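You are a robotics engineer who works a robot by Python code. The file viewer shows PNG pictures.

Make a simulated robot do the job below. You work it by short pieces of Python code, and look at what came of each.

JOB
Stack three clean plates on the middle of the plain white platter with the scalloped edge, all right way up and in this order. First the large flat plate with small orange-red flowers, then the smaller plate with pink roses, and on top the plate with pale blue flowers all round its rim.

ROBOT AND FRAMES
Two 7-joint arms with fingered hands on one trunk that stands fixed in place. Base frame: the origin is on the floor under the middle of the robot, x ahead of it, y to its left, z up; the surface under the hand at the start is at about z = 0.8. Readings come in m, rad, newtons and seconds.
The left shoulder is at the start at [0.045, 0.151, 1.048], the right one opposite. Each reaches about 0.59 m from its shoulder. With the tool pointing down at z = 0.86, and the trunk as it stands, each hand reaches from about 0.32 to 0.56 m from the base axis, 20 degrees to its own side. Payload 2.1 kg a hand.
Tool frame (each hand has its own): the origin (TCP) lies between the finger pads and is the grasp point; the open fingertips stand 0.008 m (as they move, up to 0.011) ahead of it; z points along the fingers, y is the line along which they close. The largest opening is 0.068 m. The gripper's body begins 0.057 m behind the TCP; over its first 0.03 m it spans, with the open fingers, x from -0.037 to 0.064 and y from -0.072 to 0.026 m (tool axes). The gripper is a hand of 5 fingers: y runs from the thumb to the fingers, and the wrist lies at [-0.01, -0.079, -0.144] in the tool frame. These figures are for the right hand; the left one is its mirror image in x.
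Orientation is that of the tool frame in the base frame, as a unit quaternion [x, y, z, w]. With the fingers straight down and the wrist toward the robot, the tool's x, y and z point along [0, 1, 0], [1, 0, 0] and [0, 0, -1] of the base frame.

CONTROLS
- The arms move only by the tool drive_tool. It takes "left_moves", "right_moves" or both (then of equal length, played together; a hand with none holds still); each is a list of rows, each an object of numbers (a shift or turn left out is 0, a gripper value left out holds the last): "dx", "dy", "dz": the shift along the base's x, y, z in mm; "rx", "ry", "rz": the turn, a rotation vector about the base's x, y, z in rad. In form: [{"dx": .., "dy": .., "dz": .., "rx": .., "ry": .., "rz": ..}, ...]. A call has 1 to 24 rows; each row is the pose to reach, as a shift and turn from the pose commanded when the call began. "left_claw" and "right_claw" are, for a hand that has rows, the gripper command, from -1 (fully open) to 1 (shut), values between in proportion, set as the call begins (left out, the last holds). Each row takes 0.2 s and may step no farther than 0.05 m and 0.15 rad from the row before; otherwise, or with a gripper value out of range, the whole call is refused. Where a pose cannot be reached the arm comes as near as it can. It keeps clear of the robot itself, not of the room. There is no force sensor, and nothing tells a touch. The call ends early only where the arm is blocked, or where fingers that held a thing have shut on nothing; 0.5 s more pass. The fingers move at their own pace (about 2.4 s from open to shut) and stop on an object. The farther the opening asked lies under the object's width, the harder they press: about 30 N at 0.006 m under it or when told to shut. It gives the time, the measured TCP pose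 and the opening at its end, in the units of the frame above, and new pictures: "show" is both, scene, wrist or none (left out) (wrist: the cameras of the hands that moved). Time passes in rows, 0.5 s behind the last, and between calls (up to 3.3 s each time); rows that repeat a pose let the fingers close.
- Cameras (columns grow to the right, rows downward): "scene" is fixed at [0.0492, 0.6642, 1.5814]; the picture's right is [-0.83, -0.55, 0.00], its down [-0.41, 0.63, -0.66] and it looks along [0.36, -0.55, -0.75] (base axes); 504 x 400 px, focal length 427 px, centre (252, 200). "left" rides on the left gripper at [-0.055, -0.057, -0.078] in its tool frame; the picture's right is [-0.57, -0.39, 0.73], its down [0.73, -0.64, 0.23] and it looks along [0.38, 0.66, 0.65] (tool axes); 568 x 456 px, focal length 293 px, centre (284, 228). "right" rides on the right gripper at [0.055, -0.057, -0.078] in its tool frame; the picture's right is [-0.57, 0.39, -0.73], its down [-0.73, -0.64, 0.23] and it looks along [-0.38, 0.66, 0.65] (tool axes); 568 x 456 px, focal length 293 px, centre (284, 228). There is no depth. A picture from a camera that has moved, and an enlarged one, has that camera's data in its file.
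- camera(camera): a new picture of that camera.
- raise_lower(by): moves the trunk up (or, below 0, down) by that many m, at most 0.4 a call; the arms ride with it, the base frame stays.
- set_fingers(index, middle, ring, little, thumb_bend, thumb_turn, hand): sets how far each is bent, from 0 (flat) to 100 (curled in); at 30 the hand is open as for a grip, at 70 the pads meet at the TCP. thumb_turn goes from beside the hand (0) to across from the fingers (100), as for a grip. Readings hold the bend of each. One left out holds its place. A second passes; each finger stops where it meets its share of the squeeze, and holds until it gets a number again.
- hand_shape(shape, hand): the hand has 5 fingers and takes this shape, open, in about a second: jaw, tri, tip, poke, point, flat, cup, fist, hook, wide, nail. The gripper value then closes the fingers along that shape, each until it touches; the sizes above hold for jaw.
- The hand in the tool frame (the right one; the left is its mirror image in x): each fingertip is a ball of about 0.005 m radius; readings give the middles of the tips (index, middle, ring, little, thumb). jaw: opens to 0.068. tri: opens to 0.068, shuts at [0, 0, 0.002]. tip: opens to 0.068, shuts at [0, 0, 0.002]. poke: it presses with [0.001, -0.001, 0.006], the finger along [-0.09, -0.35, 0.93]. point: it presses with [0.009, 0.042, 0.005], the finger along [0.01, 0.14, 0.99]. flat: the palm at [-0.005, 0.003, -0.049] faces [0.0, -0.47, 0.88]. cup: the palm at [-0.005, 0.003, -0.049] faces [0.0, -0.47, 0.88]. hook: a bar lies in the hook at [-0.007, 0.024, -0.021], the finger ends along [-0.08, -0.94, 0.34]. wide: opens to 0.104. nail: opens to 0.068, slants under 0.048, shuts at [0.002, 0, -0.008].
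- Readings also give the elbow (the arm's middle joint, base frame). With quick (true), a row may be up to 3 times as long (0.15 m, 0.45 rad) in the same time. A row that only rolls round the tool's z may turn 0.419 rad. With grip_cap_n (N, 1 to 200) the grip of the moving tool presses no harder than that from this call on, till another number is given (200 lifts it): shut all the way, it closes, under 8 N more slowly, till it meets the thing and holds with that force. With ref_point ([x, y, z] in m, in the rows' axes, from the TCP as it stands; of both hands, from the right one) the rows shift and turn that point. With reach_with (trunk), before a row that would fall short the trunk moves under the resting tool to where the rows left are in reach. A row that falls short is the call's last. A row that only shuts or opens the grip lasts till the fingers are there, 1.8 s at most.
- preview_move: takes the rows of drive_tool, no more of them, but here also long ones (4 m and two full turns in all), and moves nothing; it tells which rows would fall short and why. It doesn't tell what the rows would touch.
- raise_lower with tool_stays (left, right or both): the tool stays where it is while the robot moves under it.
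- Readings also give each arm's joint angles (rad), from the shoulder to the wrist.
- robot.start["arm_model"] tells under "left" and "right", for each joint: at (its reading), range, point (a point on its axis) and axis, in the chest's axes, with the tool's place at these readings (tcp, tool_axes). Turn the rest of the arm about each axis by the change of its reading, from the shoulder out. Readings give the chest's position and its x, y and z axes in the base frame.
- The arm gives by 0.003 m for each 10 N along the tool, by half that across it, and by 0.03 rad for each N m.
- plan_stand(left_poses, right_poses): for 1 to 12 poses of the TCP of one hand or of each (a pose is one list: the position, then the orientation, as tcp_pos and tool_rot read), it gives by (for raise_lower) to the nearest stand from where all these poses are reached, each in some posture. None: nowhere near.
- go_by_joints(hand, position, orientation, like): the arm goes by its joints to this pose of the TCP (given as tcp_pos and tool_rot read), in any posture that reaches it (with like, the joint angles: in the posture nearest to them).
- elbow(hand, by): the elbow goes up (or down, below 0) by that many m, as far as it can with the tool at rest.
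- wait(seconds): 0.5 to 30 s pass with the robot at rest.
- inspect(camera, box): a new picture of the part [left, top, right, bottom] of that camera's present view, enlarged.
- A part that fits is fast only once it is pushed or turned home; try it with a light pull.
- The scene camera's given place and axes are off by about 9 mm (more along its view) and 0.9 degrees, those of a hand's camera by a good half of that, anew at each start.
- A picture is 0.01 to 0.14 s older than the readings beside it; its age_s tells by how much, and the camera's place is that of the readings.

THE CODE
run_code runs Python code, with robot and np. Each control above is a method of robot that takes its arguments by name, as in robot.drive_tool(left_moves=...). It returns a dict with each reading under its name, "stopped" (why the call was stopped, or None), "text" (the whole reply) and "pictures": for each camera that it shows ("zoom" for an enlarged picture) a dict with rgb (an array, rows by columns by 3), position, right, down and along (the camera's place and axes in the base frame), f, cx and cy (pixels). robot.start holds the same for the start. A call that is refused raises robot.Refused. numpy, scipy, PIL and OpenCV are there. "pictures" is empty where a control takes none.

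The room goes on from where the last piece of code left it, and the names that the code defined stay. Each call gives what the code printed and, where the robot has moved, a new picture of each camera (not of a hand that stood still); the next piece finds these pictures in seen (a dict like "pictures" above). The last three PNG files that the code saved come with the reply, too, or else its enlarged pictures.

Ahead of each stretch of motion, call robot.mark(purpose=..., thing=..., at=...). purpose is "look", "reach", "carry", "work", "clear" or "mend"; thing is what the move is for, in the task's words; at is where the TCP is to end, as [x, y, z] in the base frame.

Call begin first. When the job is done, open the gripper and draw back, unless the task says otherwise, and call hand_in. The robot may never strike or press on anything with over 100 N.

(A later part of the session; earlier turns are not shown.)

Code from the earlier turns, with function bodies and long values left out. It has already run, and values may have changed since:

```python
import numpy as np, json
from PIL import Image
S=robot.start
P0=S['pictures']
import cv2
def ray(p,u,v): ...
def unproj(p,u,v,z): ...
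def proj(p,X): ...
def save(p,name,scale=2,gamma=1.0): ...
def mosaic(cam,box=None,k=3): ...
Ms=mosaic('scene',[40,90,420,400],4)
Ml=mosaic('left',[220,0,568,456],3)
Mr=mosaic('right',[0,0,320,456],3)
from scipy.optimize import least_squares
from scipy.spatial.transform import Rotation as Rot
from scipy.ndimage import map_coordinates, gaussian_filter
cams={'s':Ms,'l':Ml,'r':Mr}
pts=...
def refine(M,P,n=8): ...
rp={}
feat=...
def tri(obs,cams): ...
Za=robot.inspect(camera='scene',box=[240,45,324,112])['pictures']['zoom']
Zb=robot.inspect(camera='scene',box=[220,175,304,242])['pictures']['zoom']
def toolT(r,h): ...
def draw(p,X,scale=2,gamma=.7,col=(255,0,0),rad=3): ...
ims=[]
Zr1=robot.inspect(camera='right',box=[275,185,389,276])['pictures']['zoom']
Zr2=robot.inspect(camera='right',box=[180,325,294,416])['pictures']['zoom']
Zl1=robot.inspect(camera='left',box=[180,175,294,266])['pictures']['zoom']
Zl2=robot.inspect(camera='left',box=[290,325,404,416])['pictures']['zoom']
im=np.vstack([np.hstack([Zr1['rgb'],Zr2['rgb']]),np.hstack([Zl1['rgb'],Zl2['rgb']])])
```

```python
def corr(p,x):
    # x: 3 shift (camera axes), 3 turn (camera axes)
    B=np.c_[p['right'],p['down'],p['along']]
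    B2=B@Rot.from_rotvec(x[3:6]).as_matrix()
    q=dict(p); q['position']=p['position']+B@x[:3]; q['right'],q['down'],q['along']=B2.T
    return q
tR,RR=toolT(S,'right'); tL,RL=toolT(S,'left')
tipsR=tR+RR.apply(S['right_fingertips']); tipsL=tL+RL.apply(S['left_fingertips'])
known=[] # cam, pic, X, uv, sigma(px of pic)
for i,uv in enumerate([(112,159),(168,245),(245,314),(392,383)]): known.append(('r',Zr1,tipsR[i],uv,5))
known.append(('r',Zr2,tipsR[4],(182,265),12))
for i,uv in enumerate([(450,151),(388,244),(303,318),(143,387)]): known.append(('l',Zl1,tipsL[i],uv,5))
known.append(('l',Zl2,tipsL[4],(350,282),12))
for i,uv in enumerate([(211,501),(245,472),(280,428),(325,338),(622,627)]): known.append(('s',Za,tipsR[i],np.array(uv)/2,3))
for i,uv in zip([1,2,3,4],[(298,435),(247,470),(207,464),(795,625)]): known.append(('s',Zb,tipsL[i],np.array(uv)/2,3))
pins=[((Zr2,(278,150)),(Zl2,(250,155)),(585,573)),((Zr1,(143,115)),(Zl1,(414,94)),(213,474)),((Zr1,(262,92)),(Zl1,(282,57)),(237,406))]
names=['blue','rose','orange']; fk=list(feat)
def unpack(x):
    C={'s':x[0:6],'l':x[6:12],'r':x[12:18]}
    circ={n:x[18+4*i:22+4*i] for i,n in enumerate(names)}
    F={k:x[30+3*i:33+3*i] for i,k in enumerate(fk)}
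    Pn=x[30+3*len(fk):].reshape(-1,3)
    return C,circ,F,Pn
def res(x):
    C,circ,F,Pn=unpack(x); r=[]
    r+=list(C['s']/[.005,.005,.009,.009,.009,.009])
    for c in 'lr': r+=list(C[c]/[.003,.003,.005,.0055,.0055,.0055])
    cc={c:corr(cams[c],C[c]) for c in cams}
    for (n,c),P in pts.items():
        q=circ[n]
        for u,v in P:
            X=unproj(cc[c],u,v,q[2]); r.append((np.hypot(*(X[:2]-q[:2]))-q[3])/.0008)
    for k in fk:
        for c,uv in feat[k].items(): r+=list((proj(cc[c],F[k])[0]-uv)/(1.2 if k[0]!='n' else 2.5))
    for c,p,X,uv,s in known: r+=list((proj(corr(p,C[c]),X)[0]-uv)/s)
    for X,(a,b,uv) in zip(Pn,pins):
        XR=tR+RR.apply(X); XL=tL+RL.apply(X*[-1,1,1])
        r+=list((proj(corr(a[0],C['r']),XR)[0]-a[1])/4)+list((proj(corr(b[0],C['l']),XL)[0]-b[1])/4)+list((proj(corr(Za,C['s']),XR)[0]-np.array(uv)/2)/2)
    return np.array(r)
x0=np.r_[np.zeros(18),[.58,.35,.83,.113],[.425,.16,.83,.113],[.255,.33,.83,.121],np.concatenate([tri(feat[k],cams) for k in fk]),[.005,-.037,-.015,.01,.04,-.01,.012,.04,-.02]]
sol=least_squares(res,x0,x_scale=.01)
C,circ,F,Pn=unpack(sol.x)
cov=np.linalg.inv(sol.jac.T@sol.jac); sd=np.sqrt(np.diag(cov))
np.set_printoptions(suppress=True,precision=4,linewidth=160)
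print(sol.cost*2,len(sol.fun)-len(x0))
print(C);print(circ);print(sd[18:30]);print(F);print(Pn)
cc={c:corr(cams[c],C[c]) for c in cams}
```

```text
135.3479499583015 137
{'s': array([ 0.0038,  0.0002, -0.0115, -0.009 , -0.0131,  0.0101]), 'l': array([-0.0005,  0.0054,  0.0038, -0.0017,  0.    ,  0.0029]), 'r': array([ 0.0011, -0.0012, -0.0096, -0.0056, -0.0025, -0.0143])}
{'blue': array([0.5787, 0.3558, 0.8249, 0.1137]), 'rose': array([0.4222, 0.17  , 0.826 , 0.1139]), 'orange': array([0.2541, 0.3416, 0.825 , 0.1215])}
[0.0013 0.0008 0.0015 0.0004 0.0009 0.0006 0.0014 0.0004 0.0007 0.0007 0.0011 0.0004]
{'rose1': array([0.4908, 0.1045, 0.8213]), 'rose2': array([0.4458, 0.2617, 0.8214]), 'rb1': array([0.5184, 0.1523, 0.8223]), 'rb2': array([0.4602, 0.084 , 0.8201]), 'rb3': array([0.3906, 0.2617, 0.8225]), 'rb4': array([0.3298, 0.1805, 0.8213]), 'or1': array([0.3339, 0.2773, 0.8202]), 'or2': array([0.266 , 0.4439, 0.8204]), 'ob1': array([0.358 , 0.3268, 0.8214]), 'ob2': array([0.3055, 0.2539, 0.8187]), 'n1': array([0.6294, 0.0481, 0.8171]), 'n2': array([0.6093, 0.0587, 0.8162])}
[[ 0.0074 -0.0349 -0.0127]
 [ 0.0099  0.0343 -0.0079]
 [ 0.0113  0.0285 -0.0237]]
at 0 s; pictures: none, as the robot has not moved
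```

```python
def ortho(p,z,xr=(0.0,0.85),yr=(-0.35,0.65),res=.001,gamma=.7,grid=.1):
    xs=np.arange(xr[1],xr[0],-res); ys=np.arange(yr[1],yr[0],-res)
    Y,X=np.meshgrid(ys,xs)
    Pw=np.c_[X.ravel(),Y.ravel(),np.full(X.size,z)]
    uv=proj(p,Pw); uv[((Pw-p['position'])@p['along'])<=0]=-10
    uv=uv.reshape(*X.shape,2).astype(np.float32)-.5
    im=cv2.remap(p['rgb'],uv[...,0],uv[...,1],cv2.INTER_LINEAR)
    im=(255*(im/255.)**gamma).astype(np.uint8)
    if grid:
        for x in np.arange(np.ceil(xr[0]/grid)*grid,xr[1],grid):
            r=int(round((xr[1]-x)/res)); cv2.line(im,(0,r),(im.shape[1],r),(0,160,0),1); cv2.putText(im,'x%.2f'%x,(2,r-2),0,.4,(255,255,0))
        for y in np.arange(np.ceil(yr[0]/grid)*grid,yr[1],grid):
            c=int(round((yr[1]-y)/res)); cv2.line(im,(c,0),(c,im.shape[0]),(0,160,0),1); cv2.putText(im,'y%.2f'%y,(c+2,12),0,.4,(255,255,0))
    return im
Image.fromarray(ortho(cc['s'],.8)).save('a.png')
Image.fromarray(ortho(cc['r'],.8)).save('b.png')
for z in (.79,.795,.8,.805):
    a=unproj(cc['s'],1215,364,z);b=unproj(cc['s'],1475,320,z)
    d=(b-a)[:2];d/=np.linalg.norm(d);n=np.array([-d[1],d[0]])
    print(z,a,b,[((unproj(cc['r'],*uv,z)-a)[:2]@n).round(4) for uv in [(193,1163),(188,1360)]],unproj(cc['r'],193,1163,z))
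    a=unproj(cc['s'],1303,1047,z);b=unproj(cc['s'],1377,1238,z)
    d=(b-a)[:2];d/=np.linalg.norm(d);n=np.array([-d[1],d[0]])
    print('   ',a,b,[((unproj(cc['r'],*uv,z)-a)[:2]@n).round(4) for uv in [(190,1170),(2,1222)]])
```

```text
0.79 [ 0.2729 -0.0845  0.79  ] [ 0.1472 -0.2119  0.79  ] [np.float64(-0.0024), np.float64(-0.0023)] [ 0.3505 -0.0024  0.79  ]
    [0.0457 0.2972 0.79  ] [-0.0158  0.3584  0.79  ] [np.float64(-0.0006), np.float64(-0.0005)]
0.795 [ 0.2714 -0.0798  0.795 ] [ 0.1465 -0.2064  0.795 ] [np.float64(0.0009), np.float64(0.0011)] [ 0.3505 -0.001   0.795 ]
    [0.0457 0.2995 0.795 ] [-0.0155  0.3603  0.795 ] [np.float64(0.0), np.float64(0.0002)]
0.8 [ 0.27   -0.0751  0.8   ] [ 0.1459 -0.2009  0.8   ] [np.float64(0.0043), np.float64(0.0044)] [0.3504 0.0003 0.8   ]
    [0.0457 0.3018 0.8   ] [-0.0151  0.3623  0.8   ] [np.float64(0.0007), np.float64(0.0008)]
0.805 [ 0.2685 -0.0704  0.805 ] [ 0.1452 -0.1953  0.805 ] [np.float64(0.0076), np.float64(0.0077)] [0.3504 0.0017 0.805 ]
    [0.0456 0.3041 0.805 ] [-0.0147  0.3642  0.805 ] [np.float64(0.0013), np.float64(0.0015)]
at 0 s; pictures: a.png, b.png
```

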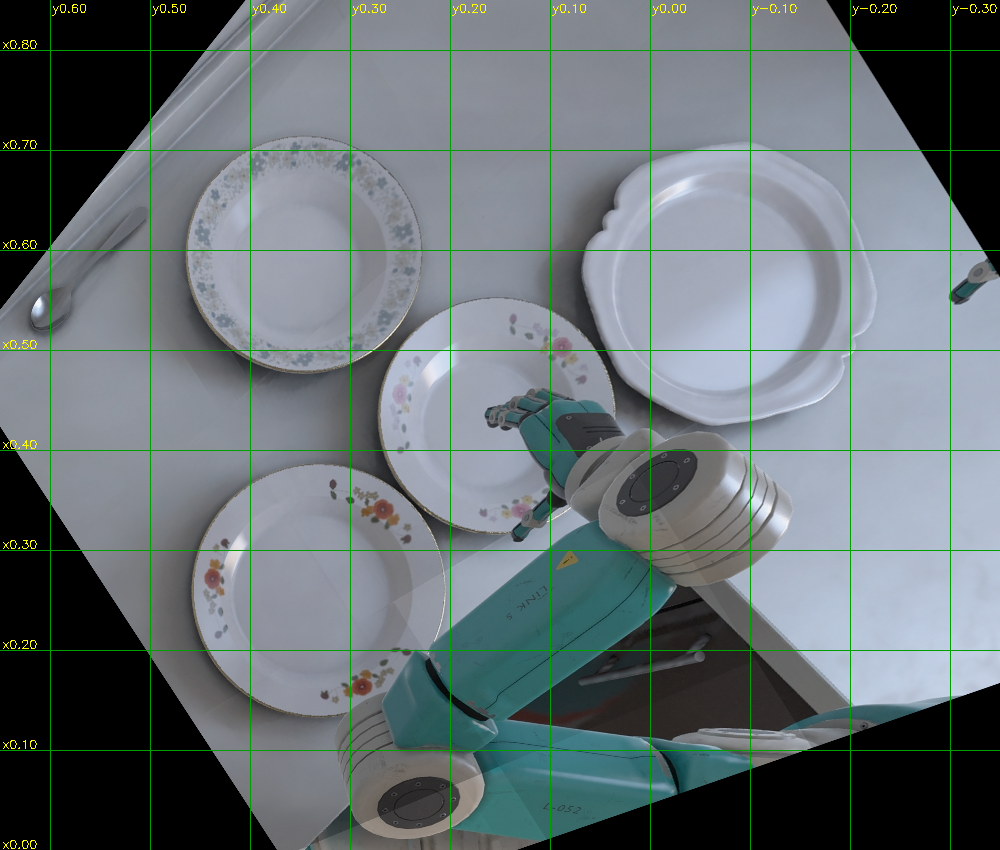

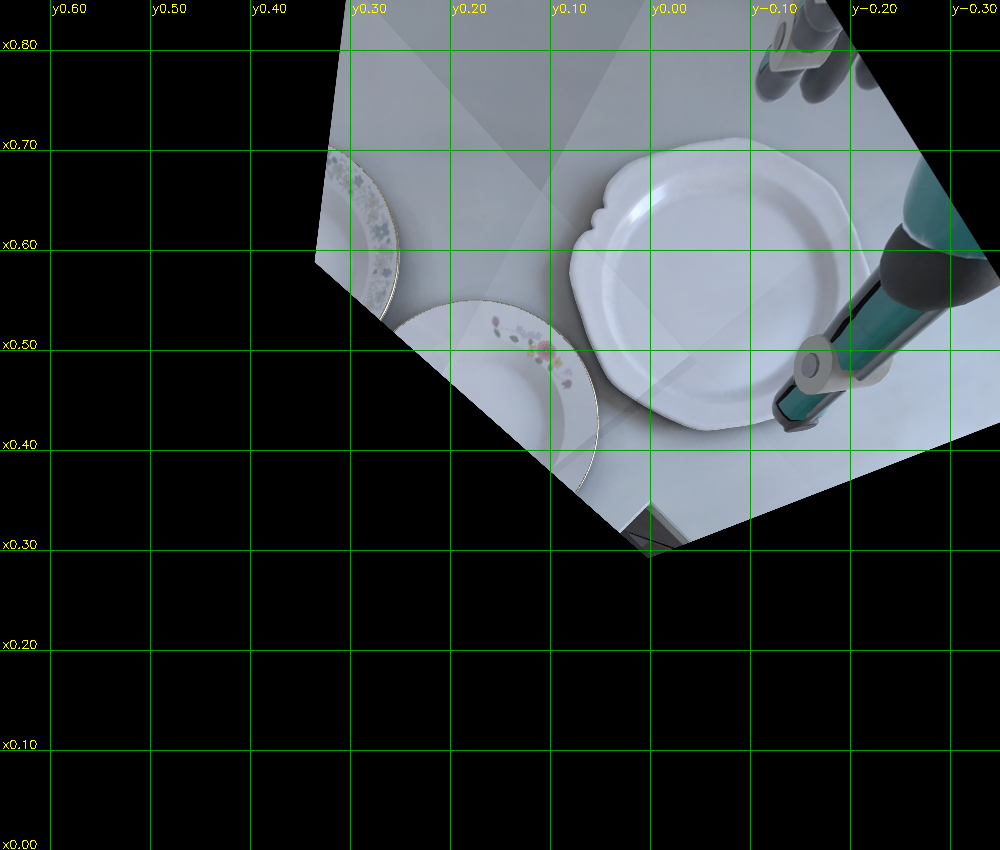

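```python
Zac=corr(Za,C['s'])
def toolplane(p,uv,t,R,x):
    o=R.inv().apply(p['position']-t); d=R.inv().apply(ray(p,*uv)); return o+d*(x-o[0])/d[0]
for n,uv,x in [('mid PIP',(212,328),-.001),('mid DIP',(208,423),-.002),('idx PIP',(237,406),.0113),('idx MCP',(283,262),.011),('thumb base',(500,280),.012),('thumb MCP',(563,435),.004),('thenar c',(515,355),.005),('thenar in',(452,345),.005)]:
    print(n,toolplane(Zac,np.array(uv)/2,tR,RR,x))
Zbc=corr(Zb,C['s'])
for n,uv,x in [('ring PIP',(227,373),.024),('mid PIP',(240,297),.012),('little PIP',(255,441),.035),('little DIP',(222,467),.034),('thumb IP',(745,567),.005),('little MCP',(318,360),.033),('ring MCP',(325,285),.02)]:
    print(n,toolplane(Zbc,np.array(uv)/2,tL,RL,x))
Zr1c=corr(Zr1,C['r'])
for n,uv,x in [('ring DIP',(320,256),-.013),('ring PIP',(475,250),-.013),('little DIP',(455,370),-.024)]:
    print(n,toolplane(Zr1c,uv,tR,RR,x))
def enh(im):
    lab=cv2.cvtColor(im,cv2.COLOR_RGB2LAB); lab[...,0]=cv2.createCLAHE(4,(3,3)).apply(lab[...,0]); return cv2.cvtColor(lab,cv2.COLOR_LAB2RGB)
def polarview(cs,c,z,R=.13):
    return np.hstack([enh(ortho(cc[k],z,(c[0]-R,c[0]+R),(c[1]-R,c[1]+R),.0005,1,0))[:int(R*4000)-1,:int(R*4000)-1] for k in cs])
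Image.fromarray(np.vstack([polarview('sl',circ['orange'],.8175),polarview('sl',circ['rose'],.818)])).save('a.png')
Image.fromarray(polarview('sr',[.56,-.06],.812,.16)).save('b.png')
```

```text
mid PIP [-0.001   0.0414 -0.0274]
mid DIP [-0.002   0.043  -0.0081]
idx PIP [ 0.0113  0.0286 -0.0238]
idx MCP [ 0.011   0.02   -0.0531]
thumb base [ 0.012  -0.0203 -0.0636]
thumb MCP [ 0.004  -0.0284 -0.0342]
thenar c [ 0.005  -0.0196 -0.0463]
thenar in [ 0.005  -0.008  -0.0442]
ring PIP [ 0.024   0.0377 -0.0279]
mid PIP [ 0.012   0.0437 -0.0282]
little PIP [ 0.035   0.0253 -0.0328]
little DIP [ 0.034   0.0319 -0.0219]
thumb IP [ 0.005  -0.0333 -0.0137]
little MCP [ 0.033   0.0159 -0.0534]
ring MCP [ 0.02    0.0236 -0.0508]
ring DIP [-0.013   0.0391 -0.0117]
ring PIP [-0.013   0.0347 -0.0288]
little DIP [-0.024   0.0323 -0.022 ]
at 0 s; pictures: a.png, b.png
```

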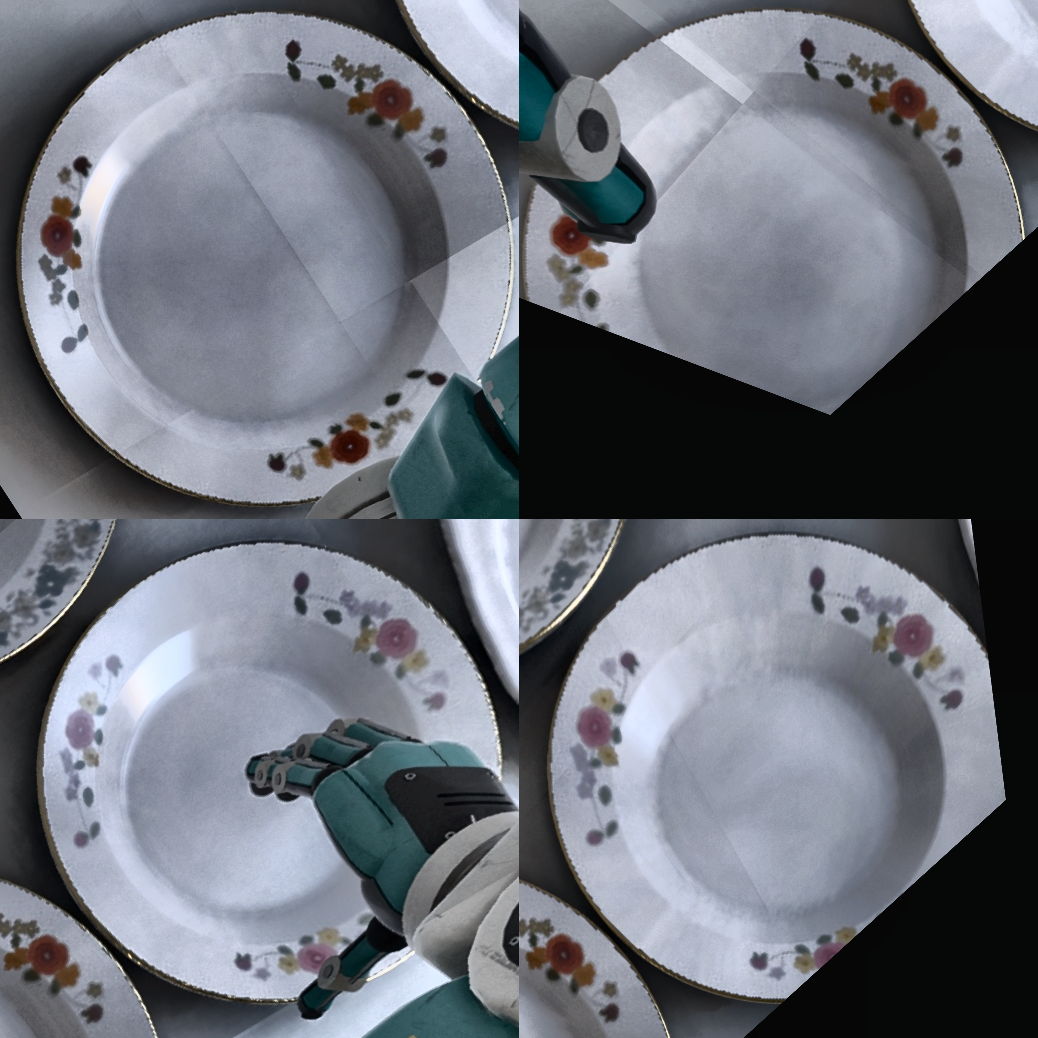

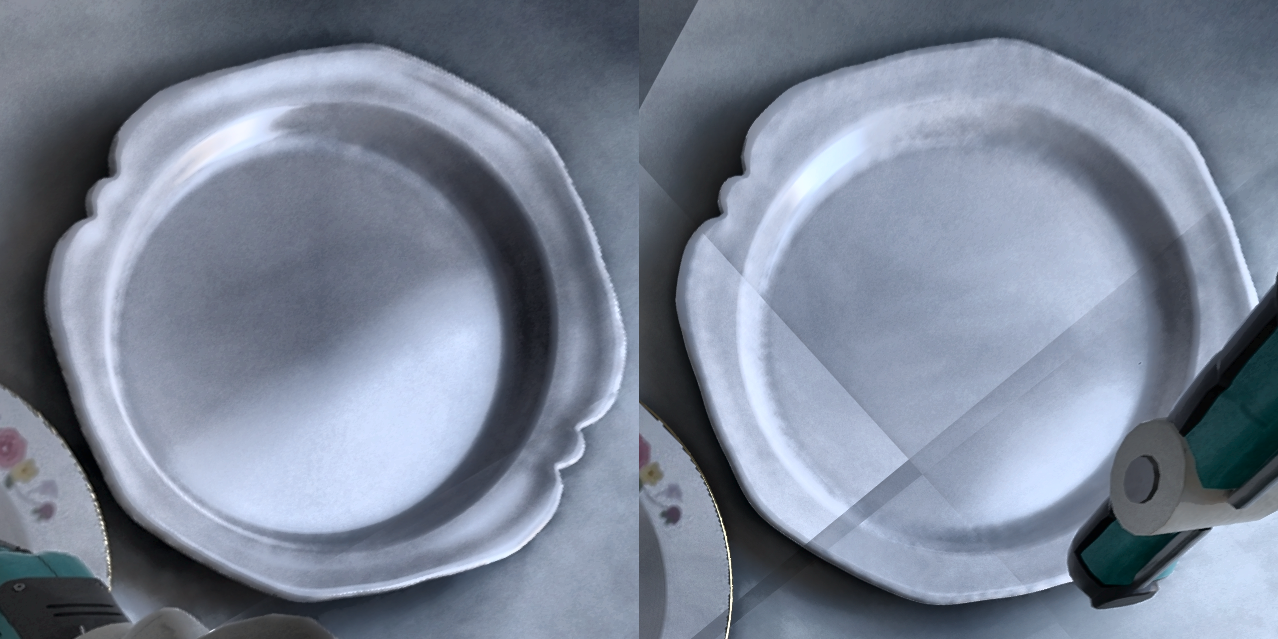

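```python
AM={h:{k:np.array(v) for k,v in S['arm_model'][h].items()} for h in('left','right')}
state=S
def fk(h,q,st=None):
    st=st or state
    m=AM[h]; Rm=np.eye(3); t=np.zeros(3); P=[]
    for i in range(7):
        P.append(Rm@m['point'][i]+t)
        Ri=Rot.from_rotvec(m['axis'][i]/np.linalg.norm(m['axis'][i])*(q[i]-m['at'][i])).as_matrix()
        t=t+Rm@(m['point'][i]-Ri@m['point'][i]); Rm=Rm@Ri
    Cm=np.array(st['chest axes']).T; c=np.array(st['chest position'])
    return c+Cm@(Rm@m['tcp']+t),Rot.from_matrix(Cm@Rm@m['tool_axes'].T),np.array(P)@Cm.T+c
print(fk('left',S['left_joint angles'])[0],fk('left',S['left_joint angles'])[1].as_quat(),fk('left',S['left_joint angles'])[2])
def ik(h,p,R,q0,w=1e-3):
    lo,hi=AM[h]['range'].T
    def f(q):
        a,b,_=fk(h,q); return np.r_[(a-p),0.2*(b*R.inv()).as_rotvec(),w*(q-q0)]
    s=least_squares(f,np.clip(q0,lo+.031,hi-.031),bounds=(lo+.03,hi-.03),max_nfev=60)
    return s.x,np.linalg.norm(s.fun[:6])
def palmup(az,th,roll=0):
    az,th=np.radians([az,th])
    z=np.array([np.cos(az)*np.cos(th),np.sin(az)*np.cos(th),-np.sin(th)])
    y=np.array([-np.cos(az)*np.sin(th),-np.sin(az)*np.sin(th),-np.cos(th)])
    return Rot.from_matrix(np.c_[np.cross(y,z),y,z])*Rot.from_rotvec([0,0,np.radians(roll)])
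rng=np.random.default_rng(0)
def allik(h,p,R,n=10):
    lo,hi=AM[h]['range'].T; out=[]
    for i in range(n):
        q,e=ik(h,p,R,rng.uniform(lo,hi),1e-4)
        if e<.001: out.append(q)
    return out
PL=np.array([.557,-.0645])
def u(a): return np.array([np.cos(np.radians(a)),np.sin(np.radians(a))])
import time;t0=time.time()
for n,c,azs in [('orange',circ['orange'],[-30,0,30,60,90]),('rose',circ['rose'],[-30,0,30,60]),('blue',circ['blue'],[0,20,40,60]),('platter',PL,[-40,-20,0,20])]:
    for az in azs:
        p=np.r_[c[:2]-.095*u(az-15),.83]
        qs=allik('left',p,palmup(az,22),6)
        print(n,az,len(qs))
        for q in qs[:3]: print('    ',q.round(2),fk('left',q)[2][3].round(2))
print(time.time()-t0)
```

```text
[0.2716 0.2882 1.0364] [0.7069 0.7073 0.0021 0.0004] [[0.0456 0.0928 1.0481]
 [0.0456 0.152  1.048 ]
 [0.0476 0.2168 1.0385]
 [0.0698 0.3701 1.0346]
 [0.1157 0.362  1.0858]
 [0.1918 0.2978 1.18  ]
 [0.225  0.2979 1.1362]]
orange -30 4
     [-0.18  0.55  1.26  1.69 -2.03  1.98 -1.27] [0.   0.29 0.88]
     [-0.18  0.55  1.26  1.69 -2.03  1.98 -1.27] [0.   0.29 0.88]
     [-0.24  0.57  1.23  1.69 -1.97  1.92 -1.24] [-0.01  0.29  0.88]
orange 0 2
     [ 1.55  0.43  2.04  2.27  2.13  1.85 -2.77] [0.23 0.26 1.01]
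     [ 1.04  2.3  -1.91  2.27 -1.74  0.13 -0.05] [-0.06  0.33  1.12]
orange 30 0
orange 60 0
orange 90 1
     [ 1.21  1.06 -1.53  2.32 -2.16  1.98  2.83] [0.16 0.33 0.99]
rose -30 2
     [ 0.79  1.45 -1.04  2.02 -1.87  0.76  0.08] [0.09 0.37 1.02]
     [ 0.08  0.94  0.03  2.02  1.08 -1.29  2.97] [0.07 0.33 0.92]
rose 0 2
     [ 1.21  1.27 -1.56  2.37 -2.52  1.18  1.3 ] [0.12 0.35 1.01]
     [ 1.64  1.24 -2.04  2.37 -2.53  1.1   1.43] [0.14 0.35 1.03]
rose 30 4
     [ 0.25  0.06 -0.38  2.24  2.8   1.98  0.71] [0.1  0.15 0.83]
     [ 0.14 -0.37 -0.14  2.24  2.48  1.75  0.28] [0.08 0.07 0.85]
     [ 1.94  0.53 -2.33  2.24  0.9  -1.32 -0.73] [0.24 0.25 1.08]
rose 60 5
     [ 1.38  0.33 -1.61  1.7  -2.23  1.88  2.39] [0.25 0.2  0.98]
     [ 0.47 -0.37 -0.31  1.7   2.32  1.94  1.07] [0.14 0.07 0.87]
     [ 1.72  0.25 -2.03  1.7   1.23 -1.57 -0.58] [0.26 0.18 1.04]
blue 0 2
     [ 1.63  0.85 -2.13  0.69  2.24 -0.65  2.77] [0.2  0.3  1.03]
     [ 1.29  0.87 -1.21  0.69  1.51 -0.88  2.87] [0.19 0.3  0.99]
blue 20 5
     [ 1.82  0.05  2.36  1.08  1.51  0.56 -0.93] [0.26 0.18 1.06]
     [ 1.45 -0.12  1.61  1.08  2.12  0.98 -0.77] [0.26 0.15 1.  ]
     [ 1.26  0.9  -1.25  1.08 -2.09  0.96  0.61] [0.19 0.31 0.99]
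blue 40 3
     [ 1.78  0.59 -2.35  0.97 -1.65  0.79  1.29] [0.24 0.26 1.05]
     [ 1.6   0.68 -1.9   0.97 -1.95  0.97  1.24] [0.23 0.27 1.02]
     [ 1.12  0.59 -0.8   0.97 -2.62  1.29  0.93] [0.22 0.26 0.96]
blue 60 0
platter -40 3
     [ 1.32  0.27 -1.32  1.03 -1.96  0.98  0.03] [0.25 0.19 0.98]
     [ 1.56  0.28 -1.8   1.03 -1.59  0.74  0.1 ] [0.26 0.19 1.01]
     [ 0.96 -0.37  0.26  1.03 -0.1  -1.41  2.44] [0.22 0.08 0.93]
platter -20 5
     [ 1.19  0.18 -1.18  1.25 -2.44  1.22  0.64] [0.24 0.17 0.95]
     [ 1.06  0.11 -0.95  1.25 -2.6   1.31  0.51] [0.23 0.16 0.93]
     [ 1.17  0.17 -1.15  1.25 -2.46  1.23  0.62] [0.24 0.17 0.95]
platter 0 3
     [ 1.09 -0.12 -1.01  1.09 -2.83  1.43  0.94] [0.23 0.1  0.94]
     [ 1.21 -0.06 -1.23  1.09  0.51 -1.37 -2.07] [0.24 0.11 0.96]
     [ 1.35 -0.03 -1.48  1.09 -2.41  1.28  1.21] [0.25 0.12 0.98]
platter 20 0
5.85995078086853
at 0 s; pictures: none, as the robot has not moved
```

```python
for h in('left','right'):
    p,R,_=fk(h,S[h+'_joint angles']); t,R0=toolT(S,h)
    AM[h]['tcp']=AM[h]['tcp']+np.array(S['chest axes'])@(t-p)
# camera in tool frame (corrected)
camT={}
for h,c in(('left','l'),('right','r')):
    t,R=toolT(S,h); p=corr(P0[h],C[c])
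    camT[h]={'position':R.inv().apply(p['position']-t),**{k:R.inv().apply(p[k]) for k in('right','down','along')}}
    print(camT[h])
def camAt(h,t,R):
    p=dict(P0[h]); p['position']=t+R.apply(camT[h]['position'])
    for k in('right','down','along'): p[k]=R.apply(camT[h][k])
    return p
def circle(c,R,z,n=90):
    a=np.linspace(0,2*np.pi,n); return np.c_[c[0]+R*np.cos(a),c[1]+R*np.sin(a),np.full(n,z)]
def rows_to(p0,R0,poses):
    out=[]
    for p,R in poses:
        d=(np.array(p)-p0)*1000; r=(R*R0.inv()).as_rotvec()
        out.append(dict(dx=float(d[0]),dy=float(d[1]),dz=float(d[2]),rx=float(r[0]),ry=float(r[1]),rz=float(r[2])))
    return out
ims=[]
cands=[((.40,-.29,.87),45,20),((.42,-.30,.86),50,25),((.38,-.30,.86),40,30),((.45,-.33,.86),55,30)]
for t,yaw,pitch in cands:
    R=Rot.from_euler('z',yaw,degrees=True)*Rot.from_euler('y',-pitch,degrees=True)*RR
    p=camAt('right',np.array(t),R)
    X=np.vstack([circle(PL,.14,.816),circle(PL,.114,.845)]+[circle(c,c[3],c[2]) for c in circ.values()])
    X=X[(X-p['position'])@p['along']>0.02]
    ims.append(draw(p,X,1,rad=1))
    q,e=ik('right',np.array(t),R,np.array(S['right_joint angles']))
    print(p['position'],q.round(2),e,fk('right',q)[2][[3,5]])
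    print(robot.preview_move(right_moves=rows_to(tR,RR,[(t,R)]))['text'])
Image.fromarray(np.vstack([np.hstack(ims[:2]),np.hstack(ims[2:])])).save('a.png')
```

```text
{'position': array([-0.0497, -0.0568, -0.0759]), 'right': array([-0.5644, -0.3897,  0.7278]), 'down': array([ 0.7333, -0.6415,  0.2254]), 'along': array([0.3791, 0.6608, 0.6478])}
{'position': array([ 0.0576, -0.0609, -0.0844]), 'right': array([-0.5593,  0.3979, -0.7272]), 'down': array([-0.7376, -0.6394,  0.2175]), 'along': array([-0.3784,  0.658 ,  0.651 ])}
[ 0.2983 -0.3102  0.9283] [ 1.93  1.1  -2.54  1.06 -2.83 -0.9  -1.91] 0.022557284494276828 [[ 0.1602 -0.3373  1.0549]
 [ 0.3264 -0.4015  0.9574]]
right hand would fall short: row 1 (row 1: joint 7 at its end (1 is at the shoulder); short by 0.125 m and 0.279 rad; another posture of the arm reaches the last pose; with reach_with the robot looks for a place from which the rows are in reach)
right fingertips at the last pose, as now bent (base frame): [[0.422, -0.265, 0.88], [0.43, -0.271, 0.88], [0.437, -0.28, 0.883], [0.44, -0.291, 0.893], [0.373, -0.319, 0.855]]
[ 0.3174 -0.3326  0.9105] [ 1.77  1.   -2.42  0.81 -2.83 -1.09 -1.91] 3.853082259488785e-05 [[ 0.1783 -0.3249  1.0399]
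 [ 0.3415 -0.4127  0.9567]]
right hand would fall short: row 1 (row 1: joint 7 at its end (1 is at the shoulder); short by 0.151 m and 0.367 rad; another posture of the arm reaches the last pose; with reach_with the robot looks for a place from which the rows are in reach)
right fingertips at the last pose, as now bent (base frame): [[0.438, -0.273, 0.873], [0.448, -0.28, 0.873], [0.455, -0.288, 0.876], [0.458, -0.299, 0.886], [0.396, -0.33, 0.842]]
[ 0.2702 -0.3169  0.9024] [ 2.02  1.35 -2.54  1.34 -2.83 -0.74 -2.04] 0.003178090256106904 [[ 0.1117 -0.3594  1.049 ]
 [ 0.2781 -0.4036  0.9411]]
right hand would fall short: row 1 (row 1: joint 7 at its end (1 is at the shoulder); short by 0.116 m and 0.244 rad; another posture of the arm reaches the last pose; with reach_with the robot looks for a place from which the rows are in reach)
right fingertips at the last pose, as now bent (base frame): [[0.402, -0.278, 0.876], [0.41, -0.286, 0.876], [0.416, -0.295, 0.879], [0.417, -0.308, 0.888], [0.353, -0.325, 0.839]]
[ 0.3483 -0.3748  0.9024] [ 1.48  0.82 -2.23  0.24 -2.76 -1.39 -1.9 ] 0.030473871772069217 [[ 0.203  -0.2952  0.999 ]
 [ 0.3485 -0.4296  0.9535]]
right hand would fall short: row 1 (row 1: joint 7 at its end (1 is at the shoulder); short by 0.194 m and 0.489 rad; no clear posture reaches the last pose from here; it does with the tool turned by [-0.262, -0.367, -0.262] rad about the base axes; with reach_with the robot looks for a place from which the rows are in reach)
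right fingertips at the last pose, as now bent (base frame): [[0.465, -0.303, 0.876], [0.475, -0.308, 0.876], [0.483, -0.316, 0.879], [0.487, -0.328, 0.888], [0.43, -0.36, 0.839]]
at 0 s; pictures: scene, a.png
```

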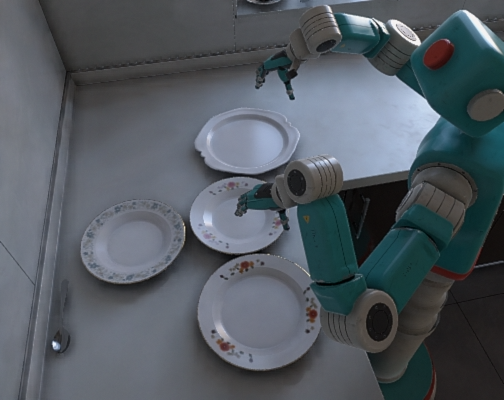

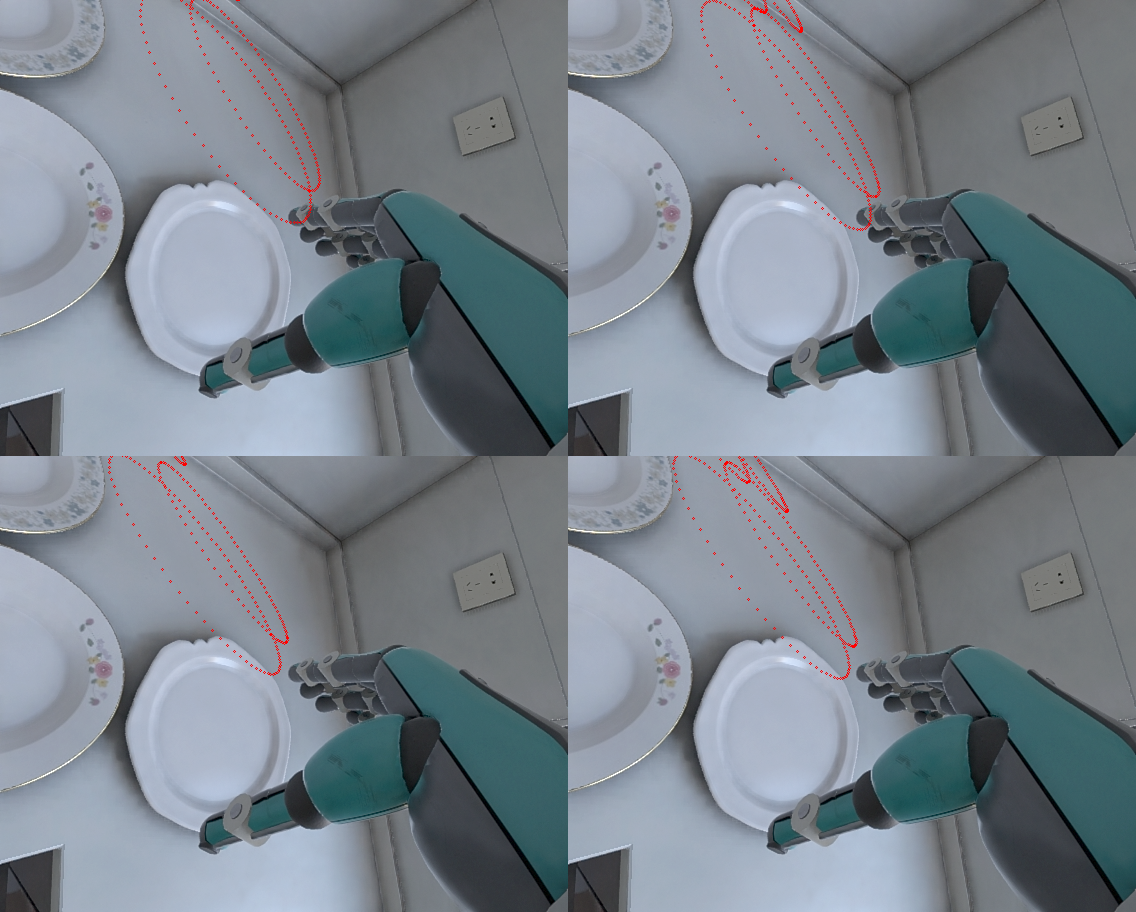

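```python
ims=[]
cands=[((.38,-.24,.87),55,0),((.36,-.22,.87),50,5),((.42,-.27,.87),60,0),((.38,-.25,.87),45,0)]
for t,az,th in cands:
    R=palmup(az,th)
    p=camAt('right',np.array(t),R)
    X=np.vstack([circle(PL,.14,.816),circle(PL,.114,.845)]+[circle(c,c[3],c[2]) for c in circ.values()])
    X=X[(X-p['position'])@p['along']>0.02]
    ims.append(draw(p,X,1,rad=1))
    q,e=ik('right',np.array(t),R,np.array([.9,1.2,-1.2,1.5,-1.8,.9,0]))
    print(p['position'],q.round(2),e,fk('right',q)[2][[3,5]])
    print(robot.preview_move(right_moves=rows_to(tR,RR,[(t,R)]))['text'])
Image.fromarray(np.vstack([np.hstack(ims[:2]),np.hstack(ims[2:])])).save('a.png')
```

```text
[ 0.3787 -0.3421  0.9309] [ 0.63  1.38 -0.78  1.61 -0.85  0.81 -1.26] 2.7053938691127473e-05 [[ 0.0903 -0.3608  1.0062]
 [ 0.2863 -0.3518  0.9532]]
every row is in reach
right fingertips at the last pose, as now bent (base frame): [[0.383, -0.244, 0.831], [0.375, -0.237, 0.83], [0.364, -0.233, 0.83], [0.349, -0.237, 0.832], [0.379, -0.242, 0.908]]
[ 0.3535 -0.3173  0.9381] [ 0.87  1.53 -1.11  1.9  -1.05  0.58 -0.92] 2.7196501159972756e-05 [[ 0.0764 -0.3668  1.0322]
 [ 0.2619 -0.3172  0.9656]]
every row is in reach
right fingertips at the last pose, as now bent (base frame): [[0.361, -0.227, 0.831], [0.353, -0.219, 0.83], [0.343, -0.214, 0.83], [0.327, -0.217, 0.833], [0.362, -0.22, 0.908]]
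[ 0.4277 -0.3719  0.9309] [ 0.85  1.05 -0.63  1.05 -1.08  1.27 -1.39] 2.260982771156473e-05 [[ 0.1425 -0.3318  0.9719]
 [ 0.3364 -0.3896  0.9532]]
every row is in reach
right fingertips at the last pose, as now bent (base frame): [[0.423, -0.273, 0.831], [0.414, -0.267, 0.83], [0.403, -0.264, 0.83], [0.388, -0.269, 0.832], [0.419, -0.272, 0.908]]
[ 0.361  -0.3504  0.9309] [ 0.74  1.49 -1.    1.74 -0.81  0.55 -1.15] 3.732655407991326e-05 [[ 0.0795 -0.3657  1.0251]
 [ 0.2683 -0.3439  0.9532]]
every row is in reach
right fingertips at the last pose, as now bent (base frame): [[0.383, -0.254, 0.831], [0.376, -0.246, 0.83], [0.366, -0.24, 0.83], [0.35, -0.242, 0.832], [0.379, -0.252, 0.908]]
at 0 s; pictures: scene, a.png
```

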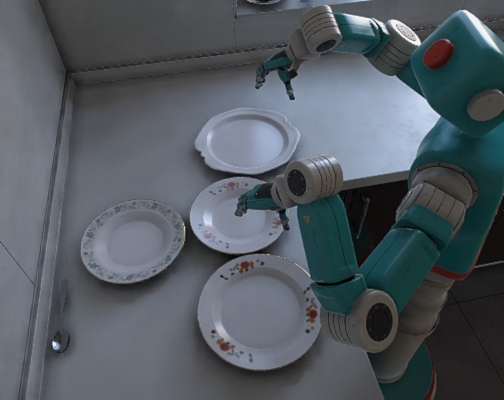

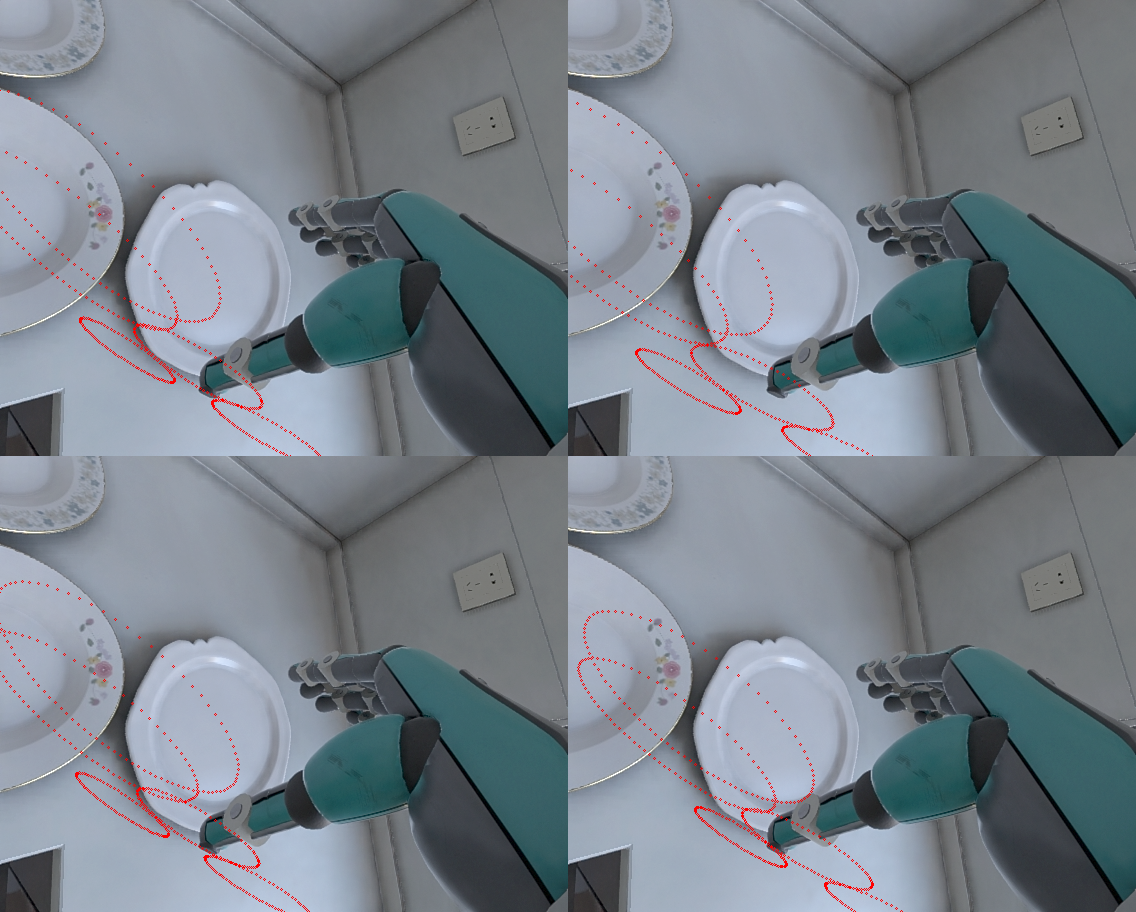

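```python
qn=np.array([.9,1.2,-1.2,1.5,-1.8,.9,0])
for n,c,azs in [('orange',circ['orange'],[-50,-40,-30,-15,0]),('rose',circ['rose'],[-30,-15,0]),('blue',circ['blue'],[0,10,20,30]),('platter',PL,[-30,-20,-10])]:
    for az in azs:
      for th in (12,26):
        p=np.r_[c[:2]-.098*u(az-20),.835]
        q,e=ik('left',p,palmup(az,th),qn)
        print(n,az,th,q.round(2),round(e,4),fk('left',q)[2][3].round(2))
for az in (-40,-25,-10):
    p=np.r_[circ['orange'][:2]-.15*u(az-20),.88]
    p1=np.r_[circ['orange'][:2]-.098*u(az-20),.835]
    p2=np.r_[PL-.098*u(-40),.85]
    print(robot.preview_move(left_moves=rows_to(tL,RL,[(p,palmup(az,24)),(p1,palmup(az,24)),(p1+[0,0,.07],palmup(az,10))]))['text'])
```

```text
orange -50 12 [ 1.14  1.69 -1.81  0.96 -0.27  1.28 -2.11] 0.0 [0.04 0.37 1.04]
orange -50 26 [ 1.3   1.81 -1.71  1.23 -0.77  1.15 -1.74] 0.0 [0.02 0.37 1.05]
orange -40 12 [ 1.93  2.02 -2.13  1.28 -0.81  1.2  -1.69] 0.0 [-0.02  0.36  1.02]
orange -40 26 [ 1.49  1.98 -1.83  1.46 -0.92  1.05 -1.49] 0.0 [-0.02  0.36  1.05]
orange -30 12 [ 1.93  2.22 -2.06  1.54 -0.96  1.07 -1.46] 0.0 [-0.06  0.34  1.01]
orange -30 26 [ 1.53  2.13 -1.86  1.67 -1.04  0.94 -1.25] 0.0 [-0.05  0.35  1.06]
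orange -15 12 [ 1.82  2.45 -2.04  1.88 -1.12  0.81 -1.13] 0.0 [-0.1   0.31  1.02]
orange -15 26 [ 1.44  2.29 -1.87  1.97 -1.2   0.71 -0.86] 0.0 [-0.08  0.33  1.07]
orange 0 12 [ 0.87  2.27 -1.96  2.19 -1.94 -0.27  0.13] 0.0 [-0.04  0.33  1.13]
orange 0 26 [ 0.51  2.28 -1.62  2.25 -1.91 -0.12  0.31] 0.0 [-0.    0.33  1.16]
rose -30 12 [ 0.86  1.53 -1.21  2.01 -1.79  0.45 -0.02] 0.0 [0.07 0.37 1.03]
rose -30 26 [ 0.96  1.44 -1.13  1.98 -1.78  0.88  0.03] 0.0 [0.09 0.37 1.02]
rose -15 12 [ 0.79  1.52 -1.2   2.28 -2.56  0.66  0.93] 0.0 [0.07 0.37 1.03]
rose -15 26 [ 0.91  1.43 -1.12  2.22 -2.12  0.98  0.64] 0.0 [0.09 0.36 1.02]
rose 0 12 [ 0.63  1.33 -1.05  2.44 -2.8   1.14  1.3 ] 0.0 [0.09 0.36 0.99]
rose 0 26 [ 0.86  1.28 -1.08  2.36 -2.36  1.28  1.11] 0.0 [0.11 0.35 0.99]
blue 0 12 [ 1.11  0.99 -1.02  0.88 -1.67  0.72 -0.26] 0.0 [0.17 0.32 0.98]
blue 0 26 [ 1.35  0.77 -1.09  0.46 -1.71  1.03 -0.41] 0.0001 [0.21 0.29 1.  ]
blue 10 12 [ 1.08  1.03 -1.07  1.15 -2.05  0.73  0.34] 0.0 [0.16 0.33 0.98]
blue 10 26 [ 1.28  0.9  -1.14  0.87 -1.88  1.02  0.12] 0.0 [0.19 0.31 1.  ]
blue 20 12 [ 1.05  0.99 -1.03  1.27 -2.35  0.88  0.75] 0.0 [0.16 0.32 0.98]
blue 20 26 [ 1.27  0.89 -1.16  1.02 -2.05  1.08  0.49] 0.0 [0.19 0.31 0.99]
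blue 30 12 [ 1.07  0.89 -1.04  1.3  -2.53  1.06  1.02] 0.0 [0.18 0.31 0.97]
blue 30 26 [ 1.28  0.82 -1.17  1.05 -2.18  1.17  0.78] 0.0 [0.2  0.3  0.99]
platter -30 12 [ 1.17  0.37 -1.21  1.35 -2.36  0.94  0.45] 0.0 [0.23 0.21 0.95]
platter -30 26 [ 1.34  0.25 -1.31  1.13 -2.09  1.13  0.34] 0.0 [0.25 0.18 0.98]
platter -20 12 [ 1.13  0.29 -1.2   1.43 -2.59  1.1   0.75] 0.0 [0.23 0.19 0.94]
platter -20 26 [ 1.32  0.21 -1.31  1.21 -2.24  1.22  0.64] 0.0 [0.25 0.17 0.98]
platter -10 12 [ 1.13  0.18 -1.23  1.41 -2.74  1.25  0.99] 0.0 [0.24 0.17 0.94]
platter -10 26 [ 1.31  0.12 -1.32  1.21 -2.35  1.32  0.89] 0.0 [0.25 0.15 0.97]
every row is in reach
left fingertips at the last pose, as now bent (base frame): [[0.203, 0.432, 0.868], [0.197, 0.423, 0.867], [0.187, 0.416, 0.868], [0.172, 0.416, 0.872], [0.21, 0.421, 0.944]]
every row is in reach
left fingertips at the last pose, as now bent (base frame): [[0.181, 0.416, 0.868], [0.177, 0.405, 0.867], [0.17, 0.397, 0.868], [0.155, 0.392, 0.872], [0.191, 0.407, 0.944]]
every row is in reach
left fingertips at the last pose, as now bent (base frame): [[0.165, 0.395, 0.868], [0.163, 0.384, 0.867], [0.159, 0.373, 0.868], [0.146, 0.365, 0.872], [0.176, 0.388, 0.944]]
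at 0 s; pictures: scene
```

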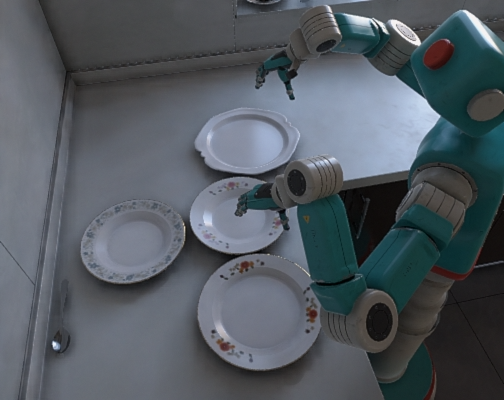

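```python
from scipy.spatial.transform import Slerp
cmd={'left':(tL.copy(),RL),'right':(tR.copy(),RR)}
def path(h,way,step=.035,rstep=.11,smooth=True,nmin=2,ease=True,n=None):
    p0,R0=cmd[h]
    Ps=np.array([p0]+[w[0] for w in way],float); Rs=Rot.concatenate([R0]+[w[1] for w in way])
    d=[max(np.linalg.norm(Ps[i+1]-Ps[i])/step,(Rs[i+1]*Rs[i].inv()).magnitude()/rstep,1e-6) for i in range(len(way))]
    s=np.r_[0,np.cumsum(d)]
    n=n or int(min(24,max(nmin,np.ceil(s[-1]*(1.25 if ease else 1)))))
    v=np.ones(n)
    if ease:
        k=np.arange(n)+.5; m=max(1.,n*.22); v=np.minimum(1,np.minimum(k,n-k)/m+.1)
    ss=np.clip(np.cumsum(v)/v.sum()*s[-1],0,s[-1])
    P=np.stack([np.interp(ss,s,Ps[:,i]) for i in range(3)],1); R=Slerp(s,Rs)(ss)
    if smooth and n>3:
        Q=np.vstack([p0,P]); Q[1:-1]=.25*Q[:-2]+.5*Q[1:-1]+.25*Q[2:]; P=Q[1:]
    return [(P[i],R[i]) for i in range(n)]
def report(r,h):
    t,R=toolT(r,h)
    print('t',r['time'],'stopped',r['stopped'],'tcp',t,'err mm',((t-cmd[h][0])*1000).round(1),'rot err',(R*cmd[h][1].inv()).as_rotvec().round(3))
    print(' q',r[h+'_joint angles'],'elbow',r[h+'_elbow'],'chest',r['chest position'])
    print(' bend',r[h+'_bend'],'w',r[h+'_grip_width'],'tips',(np.array(r[h+'_fingertips'])*1000).round(1).tolist())
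def go(h,poses,**kw):
    global state
    r=robot.drive_tool(**{h+'_moves':rows_to(*cmd[h],poses)},**kw)
    state=r; cmd[h]=(np.array(poses[-1][0]),poses[-1][1]); report(r,h)
    if r['stopped']: print(r['text']); cmd[h]=toolT(r,h)
    return r
def prev(h,poses):
    t=robot.preview_move(**{h+'_moves':rows_to(*cmd[h],poses)})['text']; print(t); return t.startswith('every row')
park=(np.array([.39,-.26,.88]),palmup(43,0))
ps=path('right',[park],step=.04,rstep=.13)
if prev('right',ps):
    robot.mark(purpose='clear',thing='the way to the white platter',at=park[0].tolist())
    r=go('right',ps)
```

```text
every row is in reach
right fingertips at the last pose, as now bent (base frame): [[0.393, -0.265, 0.841], [0.386, -0.256, 0.84], [0.376, -0.25, 0.84], [0.361, -0.251, 0.842], [0.389, -0.262, 0.918]]
t 5.8 stopped None tcp [ 0.3885 -0.2639  0.879 ] err mm [-1.5 -3.9 -1. ] rot err [-0.002  0.007 -0.   ]
 q [0.841, 1.485, -1.061, 1.684, -0.815, 0.583, -1.127] elbow [0.0838, -0.3686, 1.0259] chest [0.0282, -0.0007, 1.0491]
 bend [30.0, 30.0, 30.0, 30.0, 30.0, 97.0] w 0.0676 tips [[4.4, 37.9, 1.8], [-7.6, 39.6, 3.5], [-18.2, 39.0, -0.2], [-28.2, 37.6, -13.1], [0.1, -38.5, 1.1]]
at 6 s; pictures: scene, right
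```

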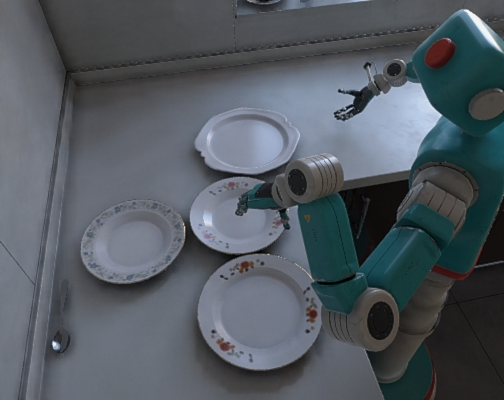

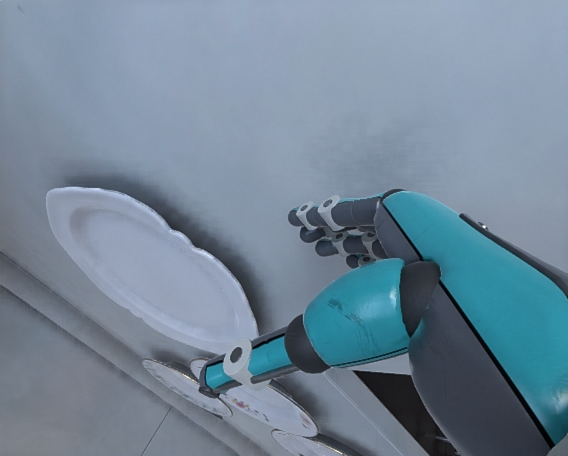

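```python
S1=state
Zc=robot.inspect(camera='scene',box=[320,65,404,132])['pictures']['zoom']
robot.mark(purpose='look',thing='the plates and the white platter',at=park[0].tolist())
r=robot.set_fingers(hand='right',index=45,middle=45,ring=45,little=45,thumb_bend=100,thumb_turn=100)
state=r;S2=r;report(r,'right')
Zd=robot.inspect(camera='scene',box=[320,65,404,132])['pictures']['zoom']
Ze=robot.inspect(camera='right',box=[220,170,448,353])['pictures']['zoom']
save(Zc,'a.png',2,.7);save(Zd,'b.png',2,.7);save(Ze,'c.png',2,.7)
```

```text
t 6.7 stopped None tcp [ 0.3887 -0.2642  0.879 ] err mm [-1.3 -4.2 -1. ] rot err [-0.002  0.006  0.001]
 q [0.843, 1.484, -1.061, 1.682, -0.815, 0.585, -1.127] elbow [0.0838, -0.3686, 1.0259] chest [0.0283, -0.0007, 1.0491]
 bend [45.0, 45.0, 45.0, 46.0, 93.0, 100.0] w 0.0042 tips [[4.1, 26.7, 3.2], [-6.9, 26.8, 2.2], [-17.8, 26.3, -0.1], [-27.7, 27.3, -8.9], [6.6, 18.7, -14.4]]
at 7 s; pictures: scene, right, a.png, b.png, c.png
```

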